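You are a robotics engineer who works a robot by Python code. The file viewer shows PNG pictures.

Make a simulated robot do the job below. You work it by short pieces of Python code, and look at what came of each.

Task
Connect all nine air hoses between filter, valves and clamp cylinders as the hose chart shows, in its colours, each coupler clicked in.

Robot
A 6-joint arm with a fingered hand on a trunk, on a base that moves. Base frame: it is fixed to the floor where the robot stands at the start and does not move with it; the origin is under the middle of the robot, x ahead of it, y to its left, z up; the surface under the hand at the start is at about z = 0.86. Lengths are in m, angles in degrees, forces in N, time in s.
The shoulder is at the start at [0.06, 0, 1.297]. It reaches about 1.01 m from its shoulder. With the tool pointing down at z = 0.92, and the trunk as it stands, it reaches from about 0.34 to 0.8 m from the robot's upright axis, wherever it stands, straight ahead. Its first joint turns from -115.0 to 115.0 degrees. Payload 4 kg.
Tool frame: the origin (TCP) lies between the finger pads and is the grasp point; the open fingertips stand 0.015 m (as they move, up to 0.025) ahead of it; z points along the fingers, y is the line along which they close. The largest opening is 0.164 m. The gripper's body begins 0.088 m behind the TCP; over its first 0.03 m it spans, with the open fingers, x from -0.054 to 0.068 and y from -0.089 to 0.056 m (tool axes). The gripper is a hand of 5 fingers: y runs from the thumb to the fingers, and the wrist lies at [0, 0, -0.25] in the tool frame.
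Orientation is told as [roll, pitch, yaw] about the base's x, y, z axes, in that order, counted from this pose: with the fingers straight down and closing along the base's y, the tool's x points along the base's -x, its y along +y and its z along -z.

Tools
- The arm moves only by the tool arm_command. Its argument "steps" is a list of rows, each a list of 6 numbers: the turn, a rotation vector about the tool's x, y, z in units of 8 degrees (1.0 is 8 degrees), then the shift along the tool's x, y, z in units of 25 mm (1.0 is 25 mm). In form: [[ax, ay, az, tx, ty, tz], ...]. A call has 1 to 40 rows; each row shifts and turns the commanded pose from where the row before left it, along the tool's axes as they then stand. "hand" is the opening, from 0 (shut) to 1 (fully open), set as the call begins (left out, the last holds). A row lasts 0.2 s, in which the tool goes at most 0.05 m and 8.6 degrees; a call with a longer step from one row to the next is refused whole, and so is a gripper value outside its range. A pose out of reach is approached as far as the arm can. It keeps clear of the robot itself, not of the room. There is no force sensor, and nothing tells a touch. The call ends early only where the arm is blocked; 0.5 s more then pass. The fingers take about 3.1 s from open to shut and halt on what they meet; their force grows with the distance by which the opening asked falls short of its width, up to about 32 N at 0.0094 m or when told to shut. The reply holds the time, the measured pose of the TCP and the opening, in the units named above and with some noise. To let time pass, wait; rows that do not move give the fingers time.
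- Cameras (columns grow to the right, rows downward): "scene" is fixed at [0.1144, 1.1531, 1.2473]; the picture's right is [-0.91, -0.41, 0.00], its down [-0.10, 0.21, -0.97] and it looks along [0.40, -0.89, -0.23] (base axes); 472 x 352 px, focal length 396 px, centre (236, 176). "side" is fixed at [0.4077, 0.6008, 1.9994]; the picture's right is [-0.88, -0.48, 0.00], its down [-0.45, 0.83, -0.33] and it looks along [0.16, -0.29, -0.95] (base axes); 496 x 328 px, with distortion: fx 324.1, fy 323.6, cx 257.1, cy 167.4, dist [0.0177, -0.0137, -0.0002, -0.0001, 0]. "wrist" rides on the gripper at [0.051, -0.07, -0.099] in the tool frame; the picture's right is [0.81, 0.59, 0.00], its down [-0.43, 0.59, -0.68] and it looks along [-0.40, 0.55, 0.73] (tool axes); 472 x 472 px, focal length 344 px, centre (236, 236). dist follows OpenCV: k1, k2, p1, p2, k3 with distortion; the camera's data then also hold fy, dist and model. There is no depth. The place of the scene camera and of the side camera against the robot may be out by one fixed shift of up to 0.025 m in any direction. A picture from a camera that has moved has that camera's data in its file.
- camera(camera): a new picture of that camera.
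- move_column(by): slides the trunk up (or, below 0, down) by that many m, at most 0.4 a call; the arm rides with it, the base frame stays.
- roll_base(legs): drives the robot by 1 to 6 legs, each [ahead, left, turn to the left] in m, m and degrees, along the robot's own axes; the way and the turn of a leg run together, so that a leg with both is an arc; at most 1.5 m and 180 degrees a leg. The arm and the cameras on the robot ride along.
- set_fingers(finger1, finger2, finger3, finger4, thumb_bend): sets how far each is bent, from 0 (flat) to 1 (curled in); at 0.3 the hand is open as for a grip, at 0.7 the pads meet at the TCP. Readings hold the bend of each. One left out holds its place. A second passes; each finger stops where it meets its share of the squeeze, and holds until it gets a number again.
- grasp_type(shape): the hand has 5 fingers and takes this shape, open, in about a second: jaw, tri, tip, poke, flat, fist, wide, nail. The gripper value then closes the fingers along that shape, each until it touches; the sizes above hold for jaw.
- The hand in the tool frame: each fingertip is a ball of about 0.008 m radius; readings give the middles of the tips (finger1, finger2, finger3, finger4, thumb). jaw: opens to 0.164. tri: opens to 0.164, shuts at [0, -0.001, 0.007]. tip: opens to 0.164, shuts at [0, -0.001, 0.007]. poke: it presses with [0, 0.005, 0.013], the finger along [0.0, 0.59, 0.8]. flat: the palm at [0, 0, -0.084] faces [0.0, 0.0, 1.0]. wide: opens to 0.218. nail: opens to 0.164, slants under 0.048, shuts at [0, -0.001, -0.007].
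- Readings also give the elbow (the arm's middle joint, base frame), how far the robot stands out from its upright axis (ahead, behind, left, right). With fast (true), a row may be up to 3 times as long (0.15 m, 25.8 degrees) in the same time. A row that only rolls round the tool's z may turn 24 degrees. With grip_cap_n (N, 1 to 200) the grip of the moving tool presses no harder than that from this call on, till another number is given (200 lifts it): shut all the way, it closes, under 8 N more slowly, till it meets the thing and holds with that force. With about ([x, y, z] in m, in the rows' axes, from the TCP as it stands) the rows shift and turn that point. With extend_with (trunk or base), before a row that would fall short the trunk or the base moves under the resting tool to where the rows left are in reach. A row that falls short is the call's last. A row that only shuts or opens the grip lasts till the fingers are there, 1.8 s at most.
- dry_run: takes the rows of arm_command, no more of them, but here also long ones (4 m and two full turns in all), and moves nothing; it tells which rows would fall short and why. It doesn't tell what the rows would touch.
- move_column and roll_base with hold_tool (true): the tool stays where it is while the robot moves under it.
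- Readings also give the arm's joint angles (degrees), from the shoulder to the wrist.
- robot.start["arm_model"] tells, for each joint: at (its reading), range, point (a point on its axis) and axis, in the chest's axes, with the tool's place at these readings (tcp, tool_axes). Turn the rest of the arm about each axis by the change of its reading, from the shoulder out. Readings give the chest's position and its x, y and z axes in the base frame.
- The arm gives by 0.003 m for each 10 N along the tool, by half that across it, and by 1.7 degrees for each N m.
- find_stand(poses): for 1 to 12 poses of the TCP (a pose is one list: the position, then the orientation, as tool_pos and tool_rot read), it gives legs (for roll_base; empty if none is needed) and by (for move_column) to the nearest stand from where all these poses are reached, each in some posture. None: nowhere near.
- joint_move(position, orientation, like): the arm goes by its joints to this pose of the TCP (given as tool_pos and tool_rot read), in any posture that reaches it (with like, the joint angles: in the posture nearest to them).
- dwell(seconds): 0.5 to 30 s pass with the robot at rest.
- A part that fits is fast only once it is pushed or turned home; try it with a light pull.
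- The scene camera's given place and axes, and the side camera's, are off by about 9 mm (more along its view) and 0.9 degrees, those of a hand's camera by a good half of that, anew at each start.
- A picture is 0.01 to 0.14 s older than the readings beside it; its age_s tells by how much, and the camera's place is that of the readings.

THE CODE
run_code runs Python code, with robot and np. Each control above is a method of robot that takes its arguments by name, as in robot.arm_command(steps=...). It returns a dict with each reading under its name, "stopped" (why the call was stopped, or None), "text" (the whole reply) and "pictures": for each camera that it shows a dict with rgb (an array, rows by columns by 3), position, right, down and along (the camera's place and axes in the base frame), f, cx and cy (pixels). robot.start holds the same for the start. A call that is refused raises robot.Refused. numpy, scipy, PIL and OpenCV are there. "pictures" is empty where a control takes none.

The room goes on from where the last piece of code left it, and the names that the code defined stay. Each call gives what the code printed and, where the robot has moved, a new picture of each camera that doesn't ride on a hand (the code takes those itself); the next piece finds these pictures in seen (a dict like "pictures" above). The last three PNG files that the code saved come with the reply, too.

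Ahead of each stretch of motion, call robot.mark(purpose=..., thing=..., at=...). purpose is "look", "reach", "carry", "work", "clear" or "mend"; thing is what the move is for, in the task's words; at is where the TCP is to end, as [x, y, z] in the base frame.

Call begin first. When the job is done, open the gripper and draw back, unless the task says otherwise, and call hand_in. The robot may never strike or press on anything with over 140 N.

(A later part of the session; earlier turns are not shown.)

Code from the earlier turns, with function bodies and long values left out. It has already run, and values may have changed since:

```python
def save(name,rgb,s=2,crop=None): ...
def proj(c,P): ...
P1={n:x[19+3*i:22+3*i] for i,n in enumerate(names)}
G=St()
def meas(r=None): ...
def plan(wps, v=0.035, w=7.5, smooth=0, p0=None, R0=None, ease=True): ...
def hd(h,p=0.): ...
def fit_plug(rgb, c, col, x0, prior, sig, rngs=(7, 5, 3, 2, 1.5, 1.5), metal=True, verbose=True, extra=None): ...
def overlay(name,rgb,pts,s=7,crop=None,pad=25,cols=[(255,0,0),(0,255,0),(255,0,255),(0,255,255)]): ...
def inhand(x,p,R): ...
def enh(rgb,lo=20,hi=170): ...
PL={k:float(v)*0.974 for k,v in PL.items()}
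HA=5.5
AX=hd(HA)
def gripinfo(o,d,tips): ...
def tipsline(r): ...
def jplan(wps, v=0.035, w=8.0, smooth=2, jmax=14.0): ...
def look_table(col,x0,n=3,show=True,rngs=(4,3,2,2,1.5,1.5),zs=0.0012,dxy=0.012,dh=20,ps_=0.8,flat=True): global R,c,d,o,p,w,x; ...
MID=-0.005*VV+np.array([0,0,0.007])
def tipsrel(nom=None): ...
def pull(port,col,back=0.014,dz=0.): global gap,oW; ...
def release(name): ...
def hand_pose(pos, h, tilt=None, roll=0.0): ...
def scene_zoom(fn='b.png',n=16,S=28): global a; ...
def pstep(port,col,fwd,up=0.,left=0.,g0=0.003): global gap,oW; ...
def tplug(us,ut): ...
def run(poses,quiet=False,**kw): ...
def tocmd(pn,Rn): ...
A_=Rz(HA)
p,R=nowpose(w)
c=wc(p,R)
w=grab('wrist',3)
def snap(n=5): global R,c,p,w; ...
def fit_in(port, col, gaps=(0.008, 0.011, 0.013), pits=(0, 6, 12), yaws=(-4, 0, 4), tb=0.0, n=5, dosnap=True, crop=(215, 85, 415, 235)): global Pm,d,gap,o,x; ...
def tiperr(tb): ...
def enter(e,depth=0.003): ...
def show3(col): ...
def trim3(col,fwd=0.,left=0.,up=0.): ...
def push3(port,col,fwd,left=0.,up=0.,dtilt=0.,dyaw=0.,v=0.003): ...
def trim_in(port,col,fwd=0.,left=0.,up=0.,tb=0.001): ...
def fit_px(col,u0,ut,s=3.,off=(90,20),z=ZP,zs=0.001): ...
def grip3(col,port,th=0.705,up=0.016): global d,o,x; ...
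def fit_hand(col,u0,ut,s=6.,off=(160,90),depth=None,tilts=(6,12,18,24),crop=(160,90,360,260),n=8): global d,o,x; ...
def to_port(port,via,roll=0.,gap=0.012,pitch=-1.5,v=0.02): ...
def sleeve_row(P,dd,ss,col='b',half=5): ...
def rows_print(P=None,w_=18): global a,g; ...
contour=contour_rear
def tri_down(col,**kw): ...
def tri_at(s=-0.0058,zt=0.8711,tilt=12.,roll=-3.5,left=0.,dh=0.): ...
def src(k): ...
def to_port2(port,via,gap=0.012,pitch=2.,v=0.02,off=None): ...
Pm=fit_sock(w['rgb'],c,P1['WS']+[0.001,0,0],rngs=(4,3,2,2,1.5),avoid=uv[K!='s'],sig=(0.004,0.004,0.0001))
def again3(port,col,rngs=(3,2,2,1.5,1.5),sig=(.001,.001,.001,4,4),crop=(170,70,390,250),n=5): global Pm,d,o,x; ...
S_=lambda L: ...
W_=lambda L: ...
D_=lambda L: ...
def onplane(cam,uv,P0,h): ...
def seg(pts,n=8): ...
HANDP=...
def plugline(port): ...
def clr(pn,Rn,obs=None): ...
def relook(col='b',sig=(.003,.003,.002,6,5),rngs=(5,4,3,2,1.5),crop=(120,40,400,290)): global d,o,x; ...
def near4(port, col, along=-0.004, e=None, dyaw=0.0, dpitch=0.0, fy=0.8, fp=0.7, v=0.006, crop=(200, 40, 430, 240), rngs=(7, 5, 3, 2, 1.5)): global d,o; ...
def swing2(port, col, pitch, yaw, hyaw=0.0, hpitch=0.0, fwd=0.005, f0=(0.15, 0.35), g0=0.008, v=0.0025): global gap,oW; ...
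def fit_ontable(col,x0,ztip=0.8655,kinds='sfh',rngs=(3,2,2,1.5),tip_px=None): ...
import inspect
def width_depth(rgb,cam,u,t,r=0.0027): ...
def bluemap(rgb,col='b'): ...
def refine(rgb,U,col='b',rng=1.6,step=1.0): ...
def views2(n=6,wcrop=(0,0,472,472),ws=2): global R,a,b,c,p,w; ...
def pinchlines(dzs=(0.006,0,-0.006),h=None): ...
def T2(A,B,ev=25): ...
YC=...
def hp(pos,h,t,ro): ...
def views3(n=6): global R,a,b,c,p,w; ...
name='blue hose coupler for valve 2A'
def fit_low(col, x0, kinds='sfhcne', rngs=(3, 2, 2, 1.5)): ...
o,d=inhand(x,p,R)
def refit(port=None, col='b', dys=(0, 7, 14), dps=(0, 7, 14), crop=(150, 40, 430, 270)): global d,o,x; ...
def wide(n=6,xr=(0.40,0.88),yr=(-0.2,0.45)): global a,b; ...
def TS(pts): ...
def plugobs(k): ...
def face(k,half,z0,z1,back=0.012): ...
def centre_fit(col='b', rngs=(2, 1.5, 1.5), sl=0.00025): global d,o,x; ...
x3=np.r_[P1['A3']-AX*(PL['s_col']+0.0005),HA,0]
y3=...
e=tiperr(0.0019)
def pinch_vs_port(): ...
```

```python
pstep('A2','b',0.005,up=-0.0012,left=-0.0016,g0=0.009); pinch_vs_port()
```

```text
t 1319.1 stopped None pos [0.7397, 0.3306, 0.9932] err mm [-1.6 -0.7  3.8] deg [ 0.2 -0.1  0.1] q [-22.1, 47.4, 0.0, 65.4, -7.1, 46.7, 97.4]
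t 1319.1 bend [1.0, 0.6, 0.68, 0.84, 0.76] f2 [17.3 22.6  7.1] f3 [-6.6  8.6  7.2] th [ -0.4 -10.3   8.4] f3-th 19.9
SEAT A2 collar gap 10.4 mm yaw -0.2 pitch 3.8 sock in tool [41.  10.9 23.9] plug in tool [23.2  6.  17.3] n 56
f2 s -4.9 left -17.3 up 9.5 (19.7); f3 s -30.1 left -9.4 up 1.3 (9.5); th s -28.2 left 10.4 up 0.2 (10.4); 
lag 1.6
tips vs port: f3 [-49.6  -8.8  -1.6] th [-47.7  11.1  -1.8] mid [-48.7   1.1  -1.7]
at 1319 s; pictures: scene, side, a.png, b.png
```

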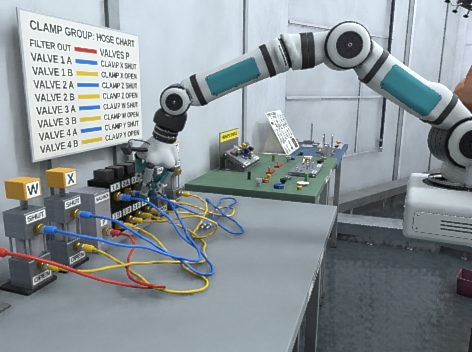

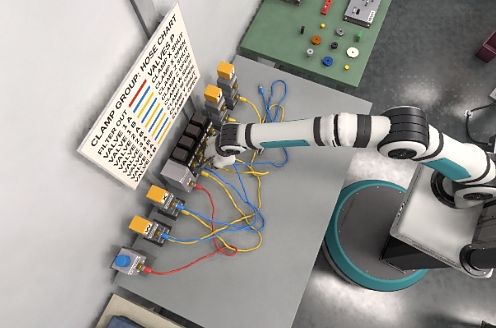

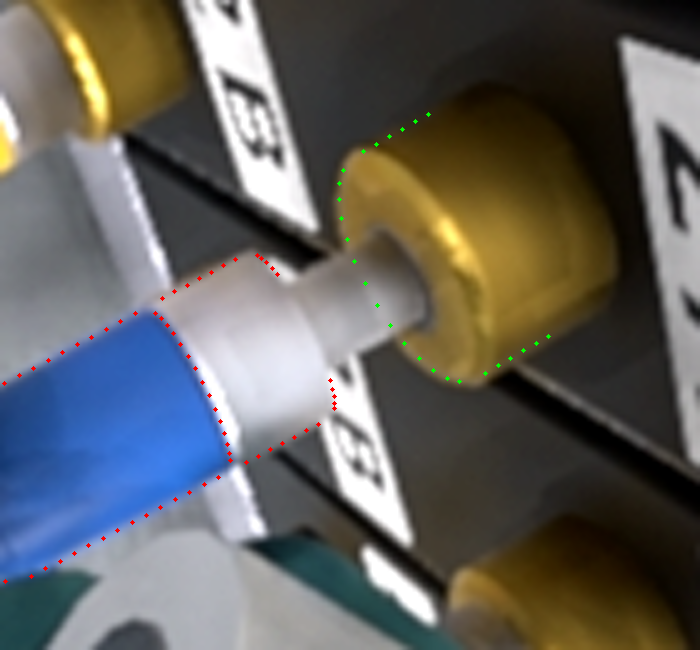

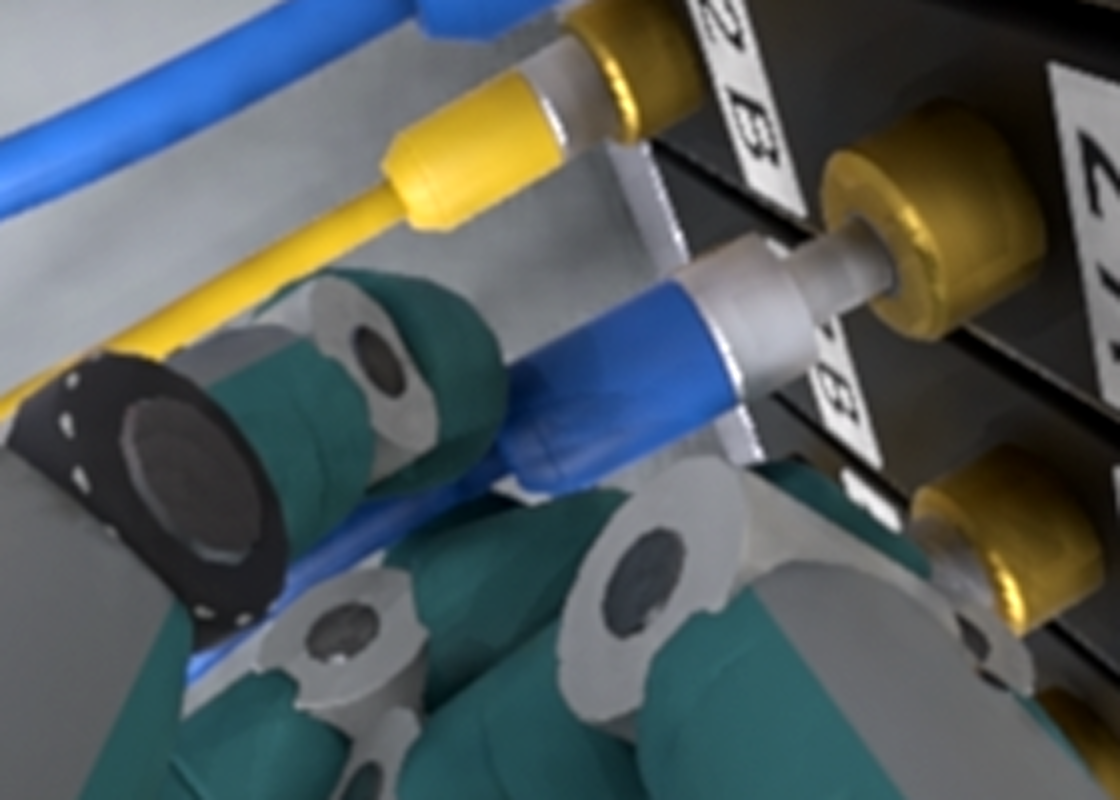

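```python
pstep('A2','b',0.006,up=0.0006,left=-0.0003,g0=0.007); pinch_vs_port()
```

```text
t 1319.9 stopped None pos [0.7439, 0.331, 0.9913] err mm [-3.4 -0.6  1.3] deg [0.2 0.1 0.1] q [-21.8, 48.4, 0.0, 63.6, -6.8, 47.6, 96.9]
t 1319.9 bend [1.0, 0.6, 0.68, 0.84, 0.76] f2 [17.3 22.6  7.1] f3 [-7.7  7.8  8.2] th [ -0.4 -10.3   8.4] f3-th 19.5
SEAT A2 collar gap 7.1 mm yaw 0.9 pitch 1.8 sock in tool [36.4  8.6 22.6] plug in tool [21.9  4.9 16.4] n 51
f2 s -3.7 left -18.0 up 9.1 (20.2); f3 s -29.4 left -9.3 up -1.3 (9.4); th s -26.3 left 10.0 up -1.1 (10.0); 
lag 3.4
tips vs port: f3 [-45.4  -9.4  -2.2] th [-42.6   9.8  -1.1] mid [-44.    0.2  -1.6]
at 1320 s; pictures: scene, side, a.png, b.png
```

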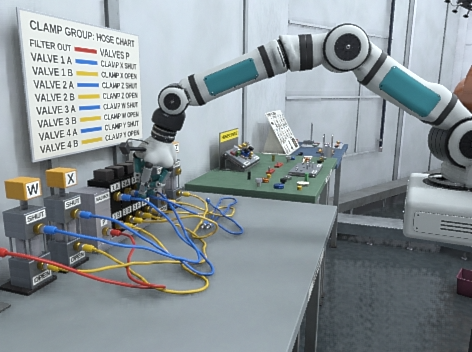

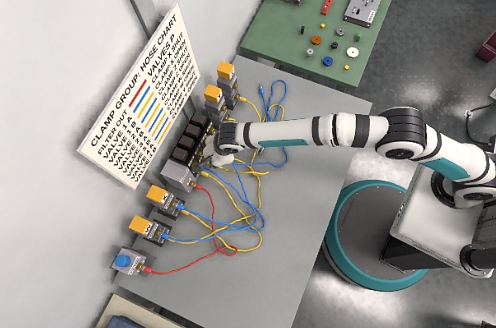

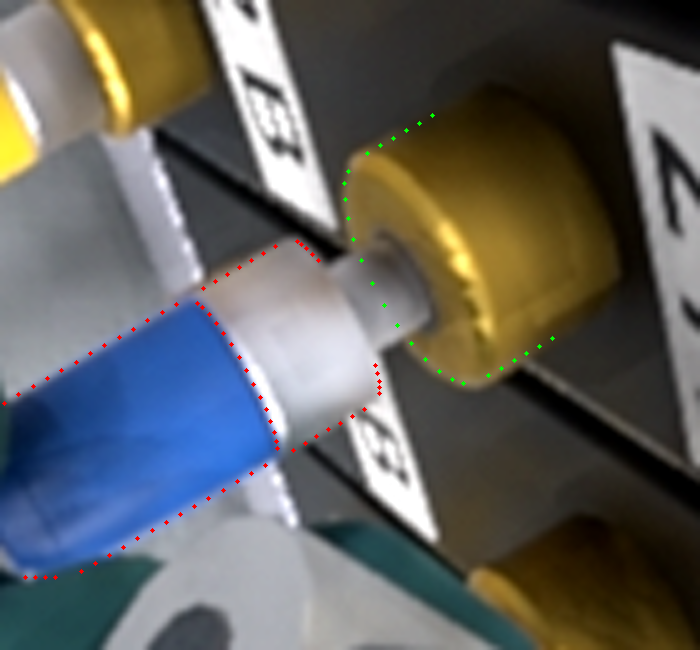

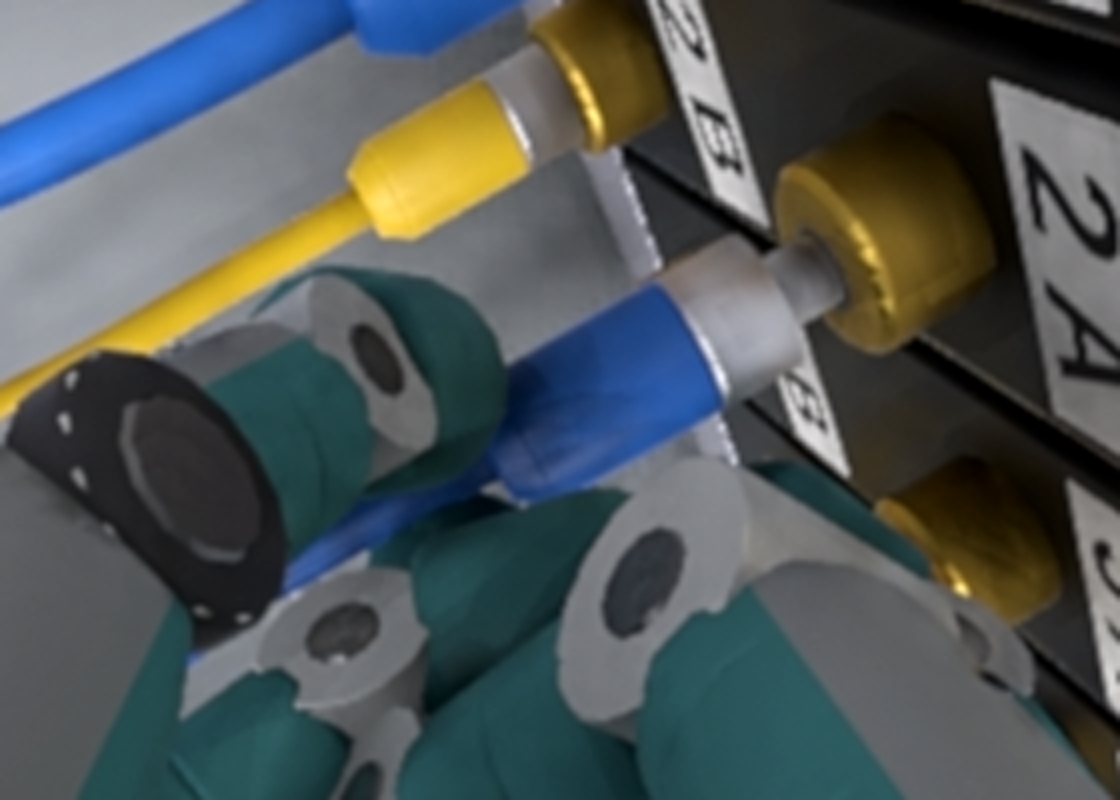

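```python
pstep('A2','b',0.009,up=0.0008,left=0.,g0=0.001); pinch_vs_port()
```

```text
t 1321.2 stopped None pos [0.751, 0.3308, 0.9928] err mm [-5.2 -1.7  2. ] deg [0.2 0.4 0.2] q [-21.6, 50.0, 0.0, 60.7, -6.3, 49.3, 96.3]
t 1321.2 bend [1.0, 0.6, 0.69, 0.84, 0.74] f2 [17.3 22.6  7.1] f3 [-7.9  7.1  7.5] th [  0.2 -12.8  10. ] f3-th 21.6
SEAT A2 collar gap 5.7 mm yaw 0.3 pitch 1.5 sock in tool [31.3  8.6 21.8] plug in tool [18.1  5.  16.1] n 46
f2 s 0.1 left -17.1 up 10.0 (19.8); f3 s -26.3 left -7.9 up 0.2 (7.9); th s -22.2 left 13.2 up -1.7 (13.3); 
lag 5.3
tips vs port: f3 [-41.   -7.6  -0.4] th [-37.1  13.6  -1.2] mid [-39.    3.   -0.8]
at 1321 s; pictures: scene, side, a.png, b.png
```

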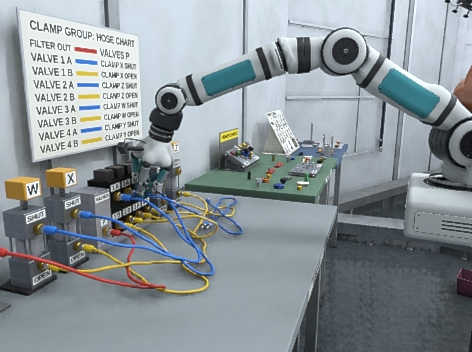

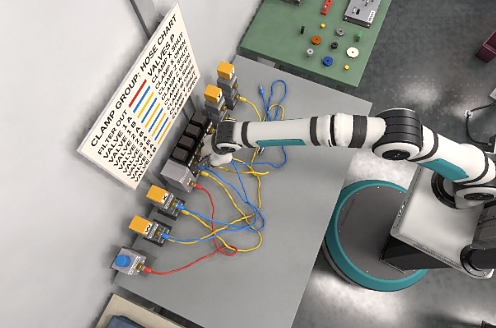

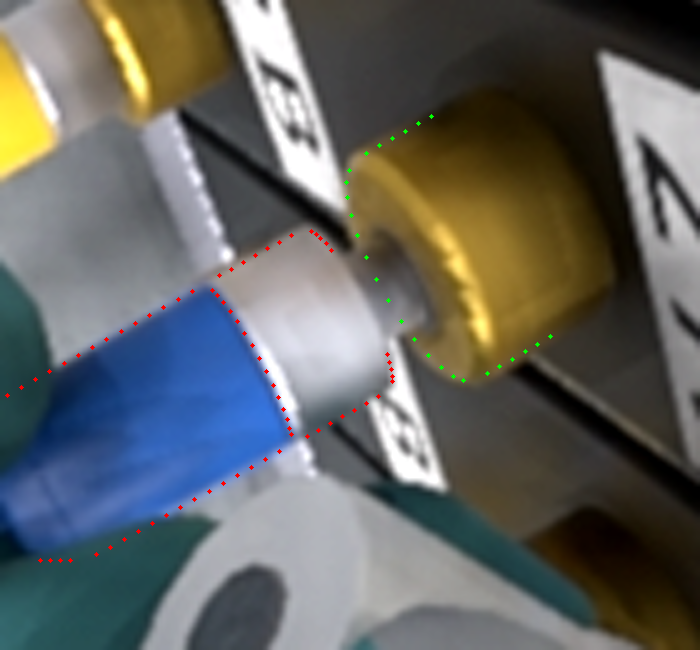

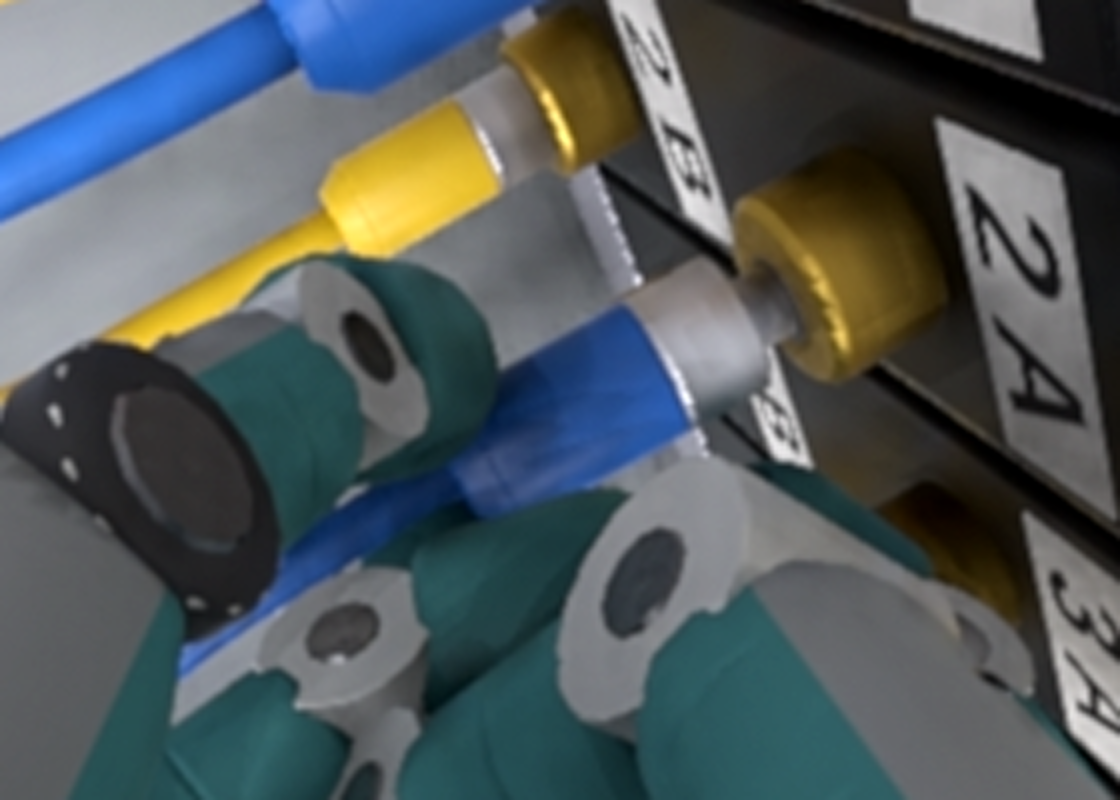

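```python
r=robot.set_fingers(finger3=0.725,thumb_bend=0.735); G.last=r; tipsline(r)
pstep('A2','b',0.004,up=0.0,left=-0.001,g0=0.002); pinch_vs_port()
```

```text
t 1322.2 bend [1.0, 0.6, 0.7, 0.84, 0.7] f2 [17.3 22.6  7.1] f3 [-7.2  6.1  6.5] th [  0.  -11.8   9.3] f3-th 19.5
t 1322.8 stopped None pos [0.7538, 0.3307, 0.992] err mm [-6.5 -1.1  1.2] deg [0.3 0.3 0.1] q [-21.5, 50.7, 0.0, 59.5, -6.3, 49.6, 96.2]
t 1322.8 bend [1.0, 0.6, 0.7, 0.84, 0.7] f2 [17.3 22.6  7.1] f3 [-7.2  6.1  6.5] th [  0.  -11.8   9.3] f3-th 19.5
SEAT A2 collar gap 1.0 mm yaw 0.9 pitch 0.5 sock in tool [27.6  7.  19.9] plug in tool [18.8  4.6 15.8] n 45
f2 s -0.7 left -17.5 up 9.7 (20.0); f3 s -26.7 left -7.0 up 0.3 (7.0); th s -22.8 left 12.0 up -1.9 (12.1); 
lag 6.6
tips vs port: f3 [-36.7  -7.2   0.3] th [-33.   11.9  -1. ] mid [-34.8   2.4  -0.3]
at 1323 s; pictures: scene, side, a.png, b.png
```

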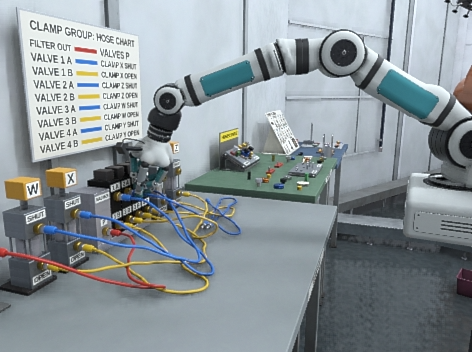

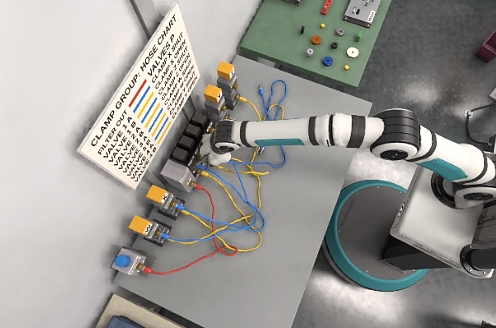

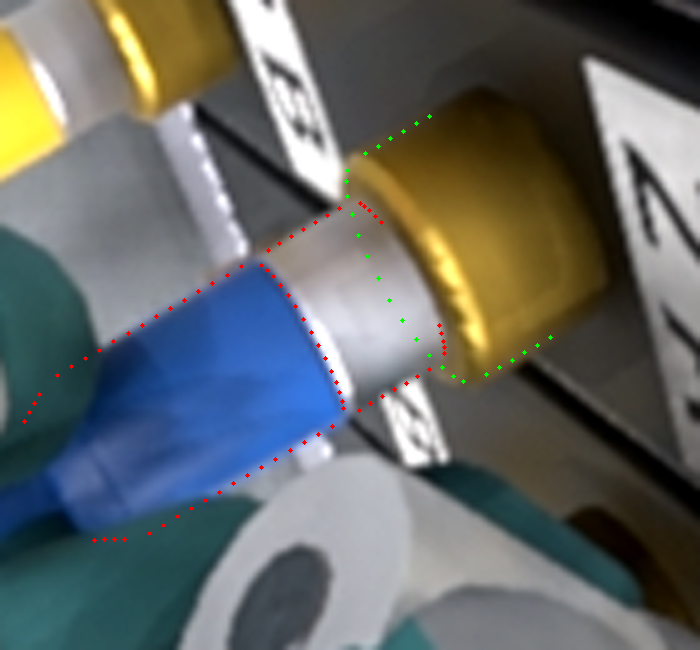

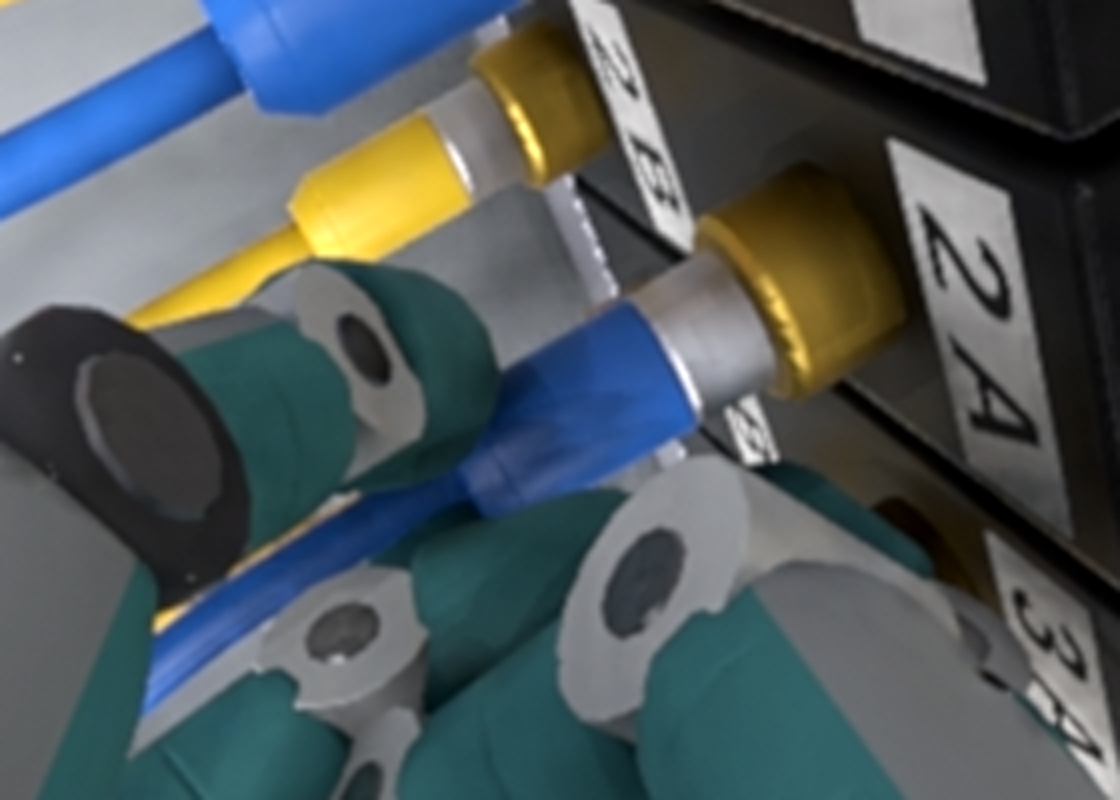

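```python
robot.mark(purpose='work',thing=name,at=[float(v) for v in G.p-AX*0.018])
im=pull('A2','b',back=0.018); print('lag %.1f'%((G.p-meas()[0])@AX*1e3)); pinch_vs_port(); wide()
```

```text
t 1324.3 stopped None pos [0.7473, 0.3309, 0.9951] err mm [4.9 0.8 4.3] deg [ 0.5 -0.9  0.1] q [-21.8, 47.4, 0.0, 65.0, -7.1, 46.2, 97.2]
t 1324.3 bend [1.0, 0.6, 0.69, 0.84, 0.76] f2 [17.3 22.6  7.1] f3 [-4.5  9.   7. ] th [ 0.4 -7.3  8.8] f3-th 17.1
SEAT A2 collar gap 1.7 mm yaw 2.7 pitch -1.2 sock in tool [33.9  9.3 25.6] plug in tool [24.9  7.1 19.9] n 55
f2 s -9.3 left -16.1 up 10.7 (19.3); f3 s -31.3 left -7.2 up 0.9 (7.3); th s -28.9 left 9.7 up -0.9 (9.7); 
lag -5.0
tips vs port: f3 [-41.7  -8.7   3. ] th [-40.1   8.3   2.1] mid [-40.9  -0.2   2.6]
at 1324 s; pictures: scene, side, a.png, b.png, top.png
```

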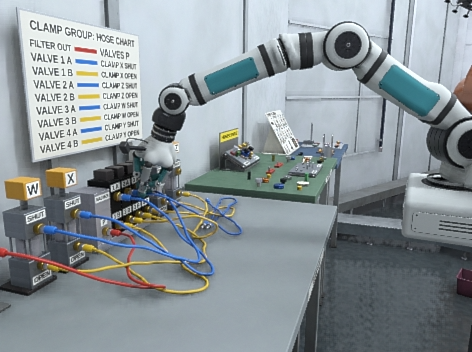

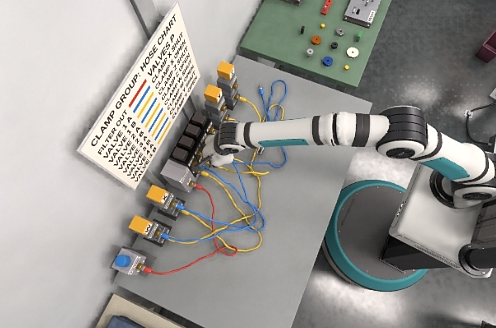

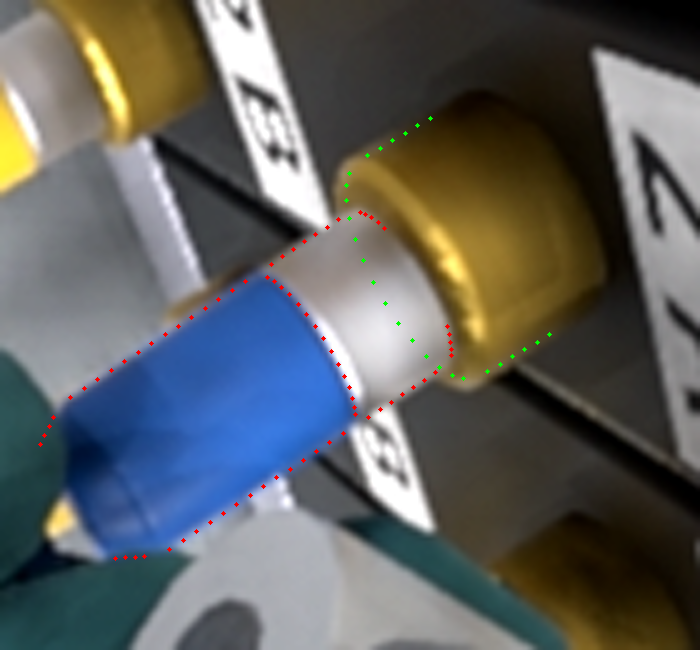

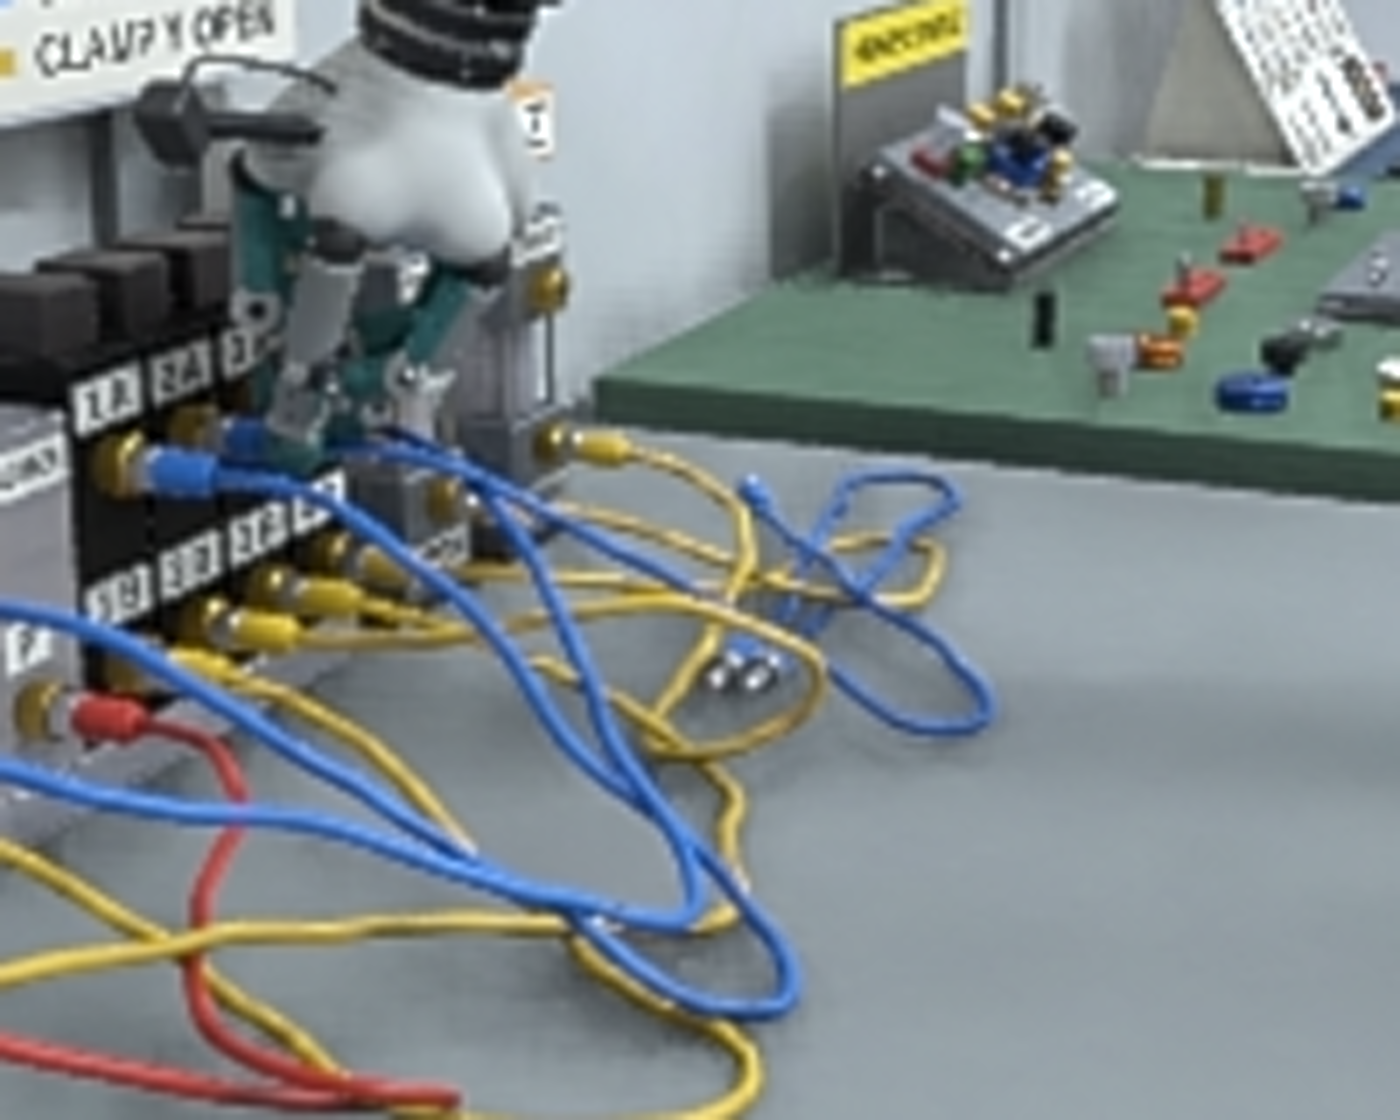

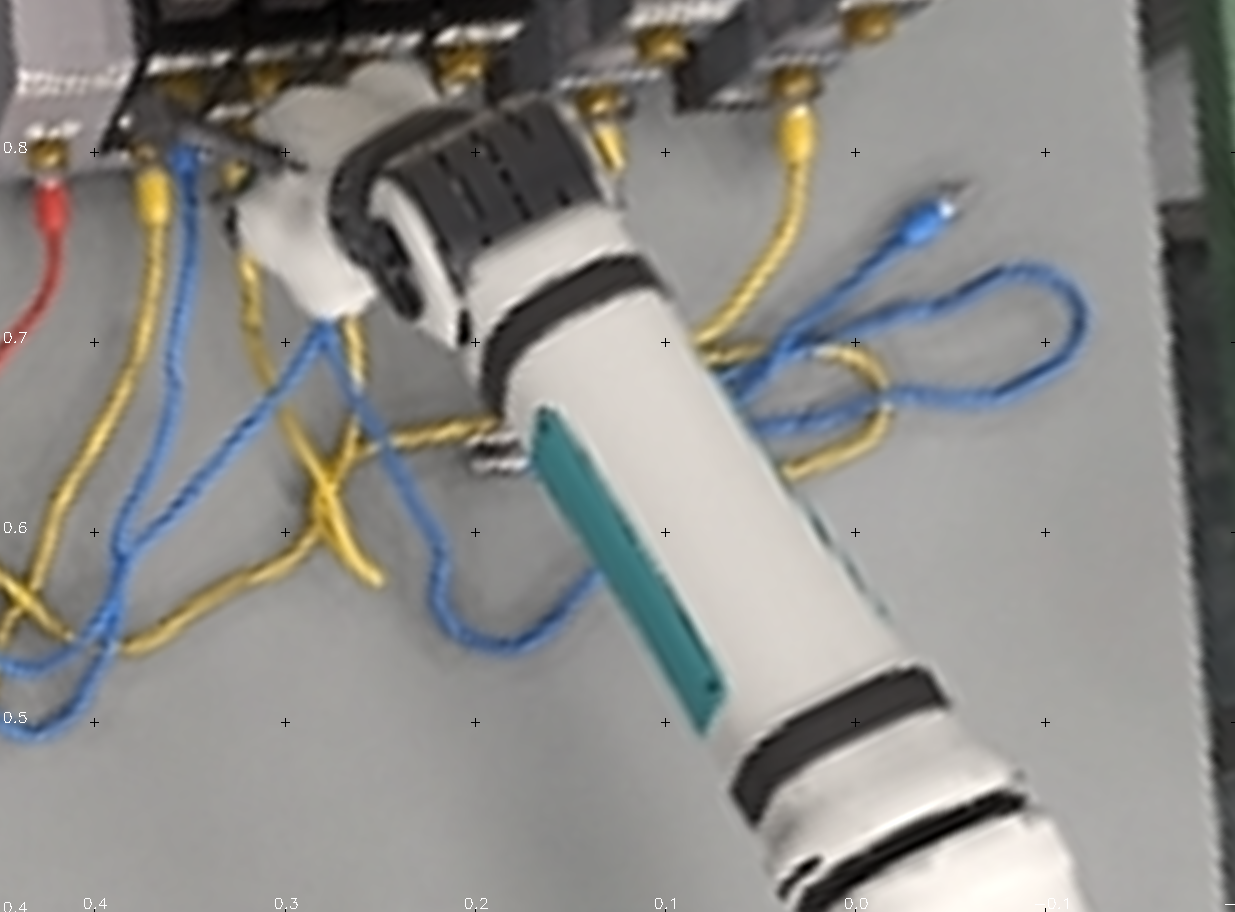

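```python
x=tplug((922,226),(968,185)); x[2]=0.8690; x[4]=-2; xq=x.copy(); print(x.round(4))
release(name); name='blue hose coupler for clamp Z SHUT'
Mn=x[:3]-0.031*hd(x[3],x[4]); pg,Rg=hand_pose(Mn+[0,0,0.03],x[3]+8,22,2)
robot.mark(purpose='reach',thing=name,at=[float(v) for v in hand_pose(Mn,x[3]+8,22,2)[0]])
ps=jplan([(G.p-AX*0.008+[0,0,0.028],G.R,0.012,'L'),(G.p-AX*0.035+[0,-0.012,0.055],G.R,0.022,'L'),hp((0.70,0.10,1.01),-22,22,2),(pg+[-0.012,0.008,0.035],Rg),(pg,Rg,0.012,'L')],v=0.035,smooth=1.5)
OBS3={'YC':(dense3(YC[:,:3]) if 'dense3' in globals() else YC[:,:3],0.0027),'ZO':plugobs('ZO'),'Zface':face('ZS',0.025,0.87,1.11),'ZSs':(np.array([P1['ZS']+AX*0.005]),0.011)}
print(clr(pg,Rg,OBS3),clr(*hand_pose(Mn,x[3]+8,22,2),OBS3),clr(*hand_pose(Mn,x[3],22,8),OBS3))
r=run(ps); tipsline(r)
look_table('b',x,n=5,zs=0.003,ps_=4,flat=False); y=fit_low('b',x); print(y.round(4),'neck z %.4f'%(y[:3]-0.030*hd(*y[3:]))[2]); wide()
```

```text
[  0.7687  -0.0438   0.869  -48.2892  -2.    ]
t 1325.7 bend [1.0, 0.6, 0.66, 0.84, 0.67] f2 [17.3 22.6  7.1] f3 [-9.  13.4  6.7] th [  0.4 -15.6   7.3] f3-th 30.5
rows 20 qmin [-22.  32.  64. -19.  38.  97.] qmax [  3.  49.  87.  -7.  49. 123.]  zmin 0.908 zmax 1.043
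{'YC': (21, 'th'), 'ZO': (24, 'th'), 'Zface': (17, 'cam'), 'ZSs': (20, 'cam')} {'YC': (9, 'th'), 'ZO': (19, 'th'), 'Zface': (17, 'cam'), 'ZSs': (1, 'cam')} {'YC': (14, 'th'), 'ZO': (17, 'th'), 'Zface': (18, 'cam'), 'ZSs': (8, 'cam')}
t 1330.1 stopped None pos [0.7488, -0.0238, 0.909] err mm [ 0.8 -2.6  1.3] deg [ 0.1 -0.1 -0.1] q [2.9, 48.7, 0.0, 76.2, -19.0, 37.5, 123.4]
t 1330.1 bend [1.0, 0.6, 0.66, 0.84, 0.67] f2 [17.3 22.6  7.1] f3 [-9.  13.4  6.7] th [  0.4 -15.6   7.3] f3-th 30.5
off [ 0.6 -1.1  0.4] fit [ 0.7686 -0.0432  0.8722] [-50.9   2.2] {'s': (28, -0.03), 'f': (15, -0.05), 'h': (0, None), 'c': (14, 0.0), 'n': (19, -0.12), 'e': (7, 0.34), 't': (3, -0.19)} sd [0.07 0.37 0.57 0.35 0.69]
a.png crop (90, 20, 400, 300) s 3
[  0.7683  -0.0449   0.869  -50.2495   1.3288] neck z 0.8683
at 1330 s; pictures: scene, side, a.png, b.png, top.png
```

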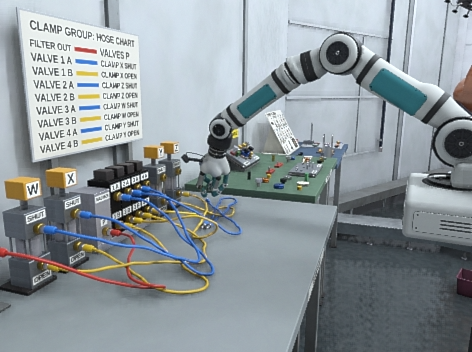

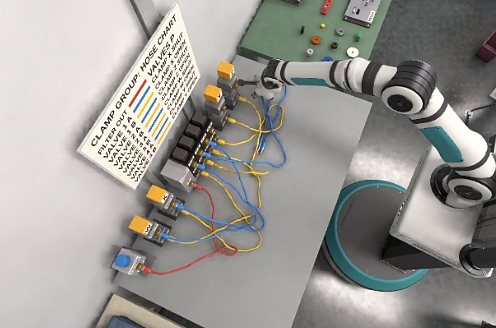

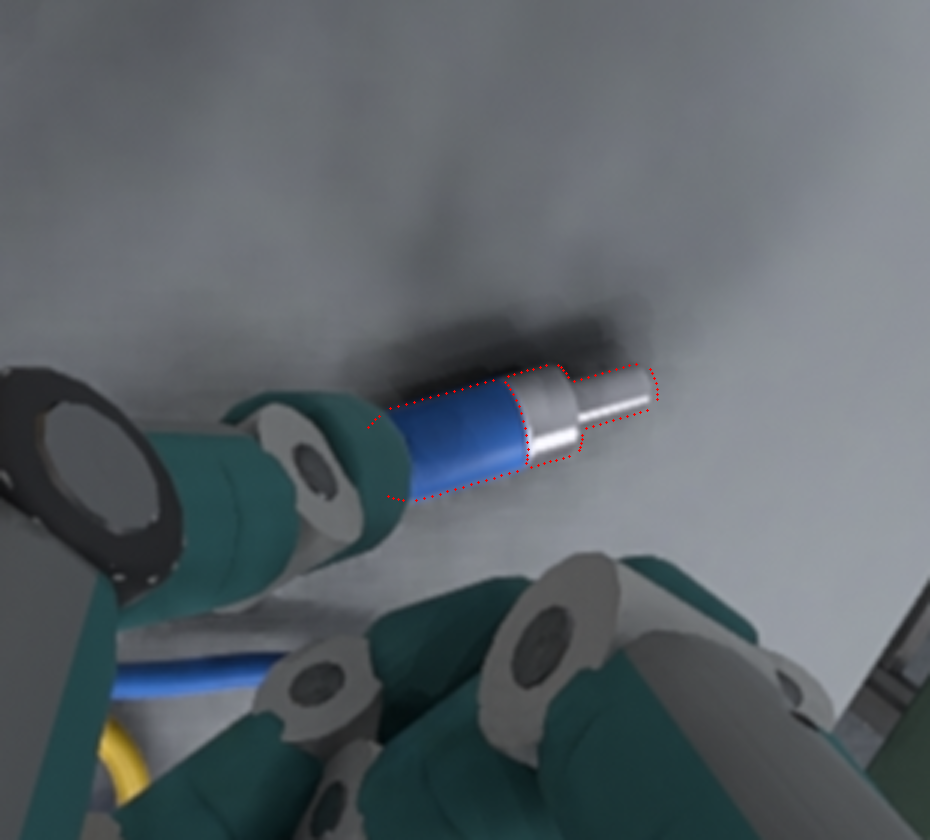

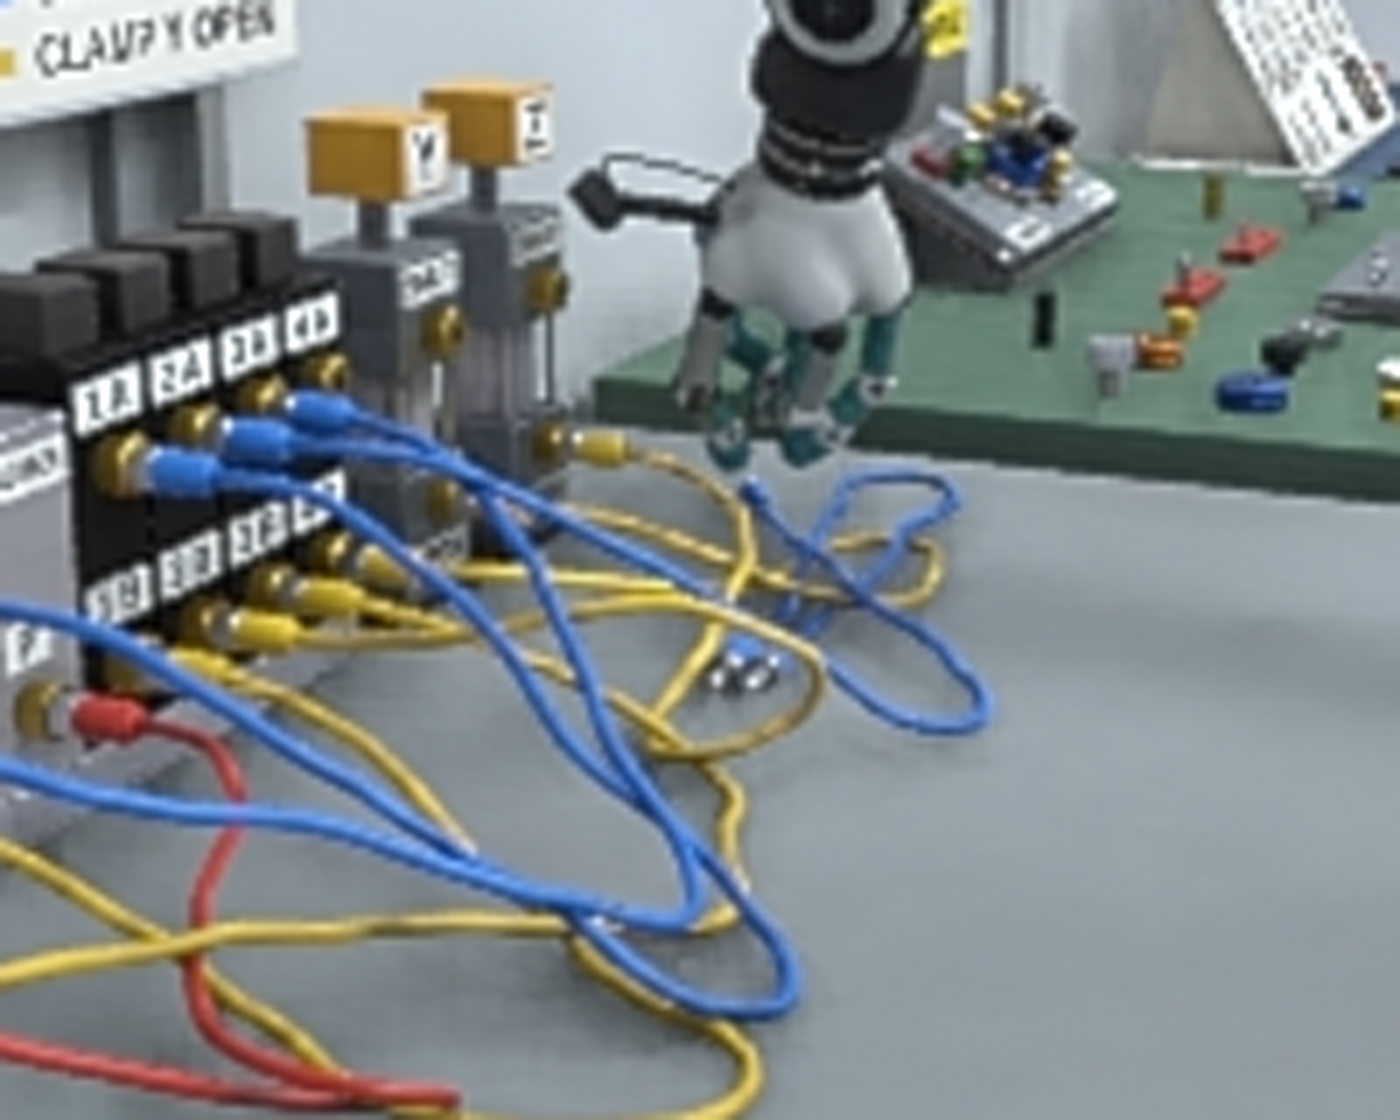

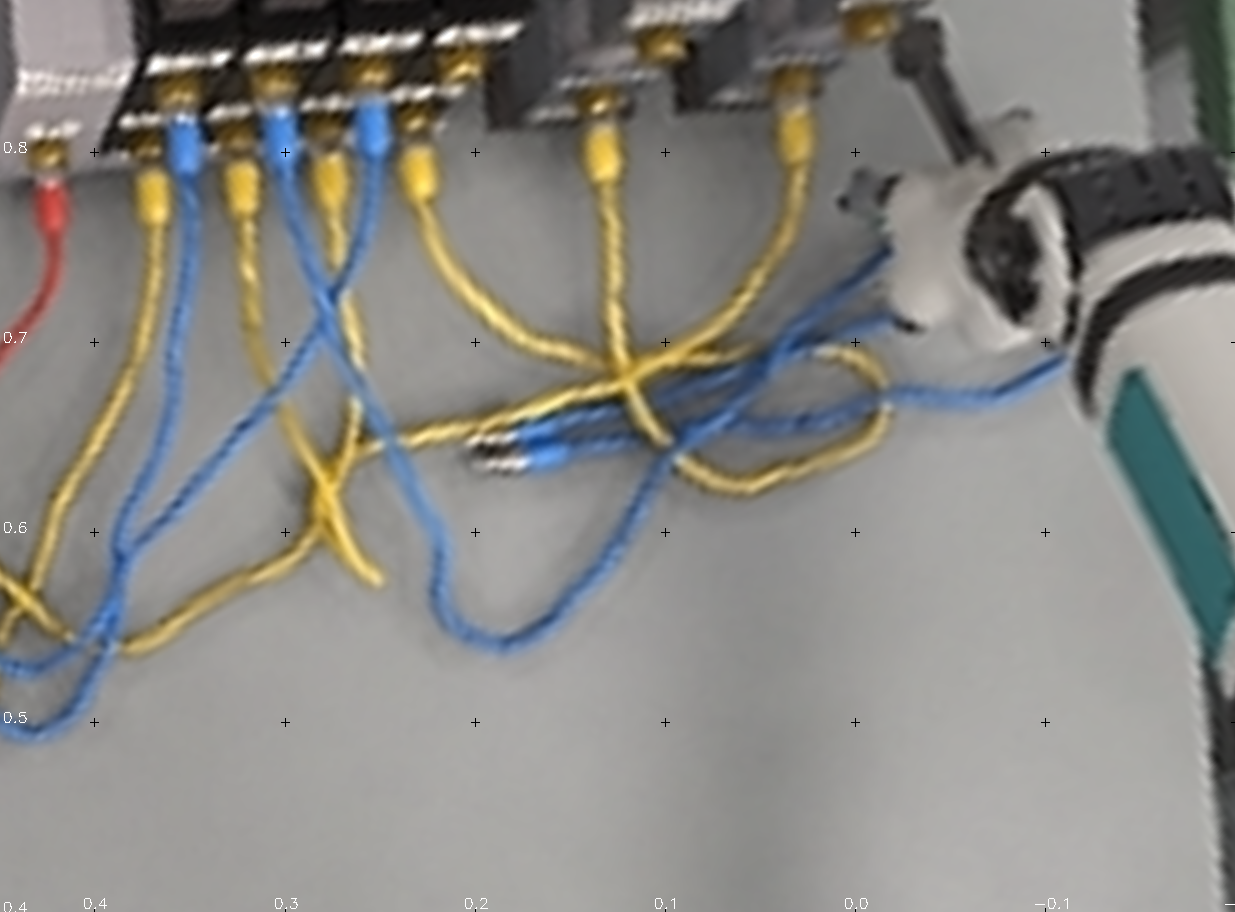

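```python
x=y.copy(); M=x[:3]-0.0312*hd(x[3]); M[2]=0.8692
print(HANDP['cam'][0].round(3).tolist())
for dh,t_,ro in ((8,27,3),(10,27,5),(12,27,5),(10,30,6),(10,22,6),(6,30,8)):
    print(dh,t_,ro,clr(*hp(M,x[3]+dh,t_,ro),OBS3))
save('a.png',w['rgb'],2)
```

```text
[[0.04, -0.055, -0.135], [0.042, -0.058, -0.131], [0.045, -0.062, -0.128], [0.047, -0.065, -0.124], [0.05, -0.069, -0.121], [0.052, -0.072, -0.117], [0.055, -0.076, -0.114], [0.057, -0.079, -0.11]]
8 27 3 {'YC': (8, 'th'), 'ZO': (19, 'th'), 'Zface': (23, 'cam'), 'ZSs': (7, 'cam')}
10 27 5 {'YC': (9, 'th'), 'ZO': (21, 'th'), 'Zface': (28, 'cam'), 'ZSs': (13, 'cam')}
12 27 5 {'YC': (10, 'th'), 'ZO': (22, 'th'), 'Zface': (31, 'cam'), 'ZSs': (15, 'cam')}
10 30 6 {'YC': (9, 'th'), 'ZO': (22, 'th'), 'Zface': (34, 'cam'), 'ZSs': (19, 'cam')}
10 22 6 {'YC': (12, 'th'), 'ZO': (20, 'th'), 'Zface': (23, 'cam'), 'ZSs': (8, 'cam')}
6 30 8 {'YC': (9, 'th'), 'ZO': (20, 'th'), 'Zface': (32, 'cam'), 'ZSs': (17, 'cam')}
at 1330 s; pictures: a.png
```

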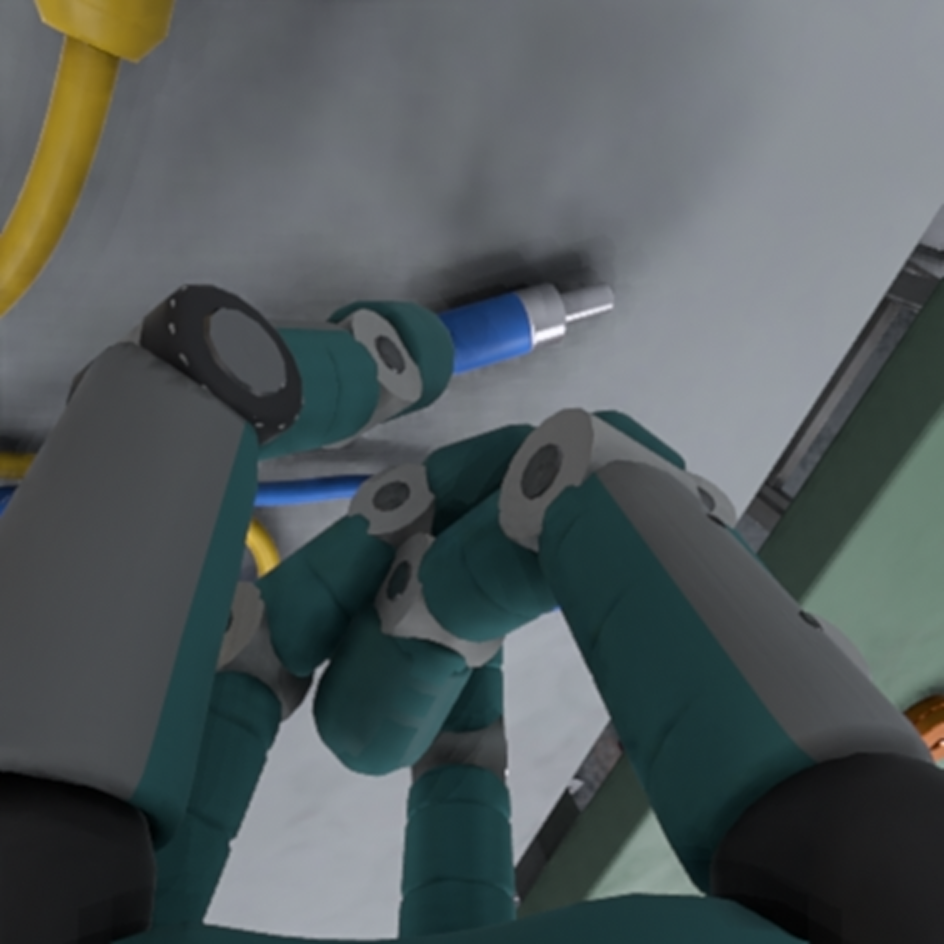

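```python
pg,Rg=tocmd(*hand_pose(M,x[3]+8,28,4)); pg=pg+[0,0,-0.0003]
r=run(plan([(pg+[0,0,0.010],Rg,0.008),(pg,Rg,0.004)],smooth=1)); tipsline(r)
def lowlook(crop=(110,60,400,300),rngs=(5,4,3,2,1.5)):
    global x,o,d
    snap(6); x=fit_low('b',x,rngs=rngs); o,d=inhand(x,p,R); print(x.round(4),'pinch',(p+R@MID).round(4),(np.array(G.last['fingertips'])@R.T+p)[[2,4],2].round(4),'off',((p-G.p)*1e3).round(1)); gripinfo(o,d,G.last['fingertips'])
    dd=hd(*x[3:]); overlay('a.png',enh(w['rgb'],5,170),[contour(c,x[:3],dd)[0],proj(c,np.array([x[:3]-s_*dd for s_ in np.arange(0.024,0.08,0.005)]))],s=4,crop=crop)
lowlook()
```

```text
t 1331.9 stopped None pos [0.7472, -0.0222, 0.878] err mm [ 0.3 -2.2  1.9] deg [ 0.2  0.  -0.2] q [1.7, 49.7, 0.0, 81.4, -32.4, 28.9, 139.7]
t 1331.9 bend [1.0, 0.6, 0.67, 0.84, 0.67] f2 [17.3 22.6  7.1] f3 [-7.9 13.   6.5] th [  0.4 -15.6   7.3] f3-th 29.8
[  0.7684  -0.0453   0.8688 -51.2     -1.045 ] pinch [ 0.7485 -0.0216  0.8704] [0.8697 0.8706] off [ 0.8 -1.8  1.9]
f2 s -5.3 left -13.1 up 13.6 (18.9); f3 s -29.2 left -15.5 up 1.4 (15.6); th s -34.3 left 13.8 up 0.2 (13.8); 
a.png crop (110, 60, 400, 300) s 4
at 1332 s; pictures: scene, side, a.png
```

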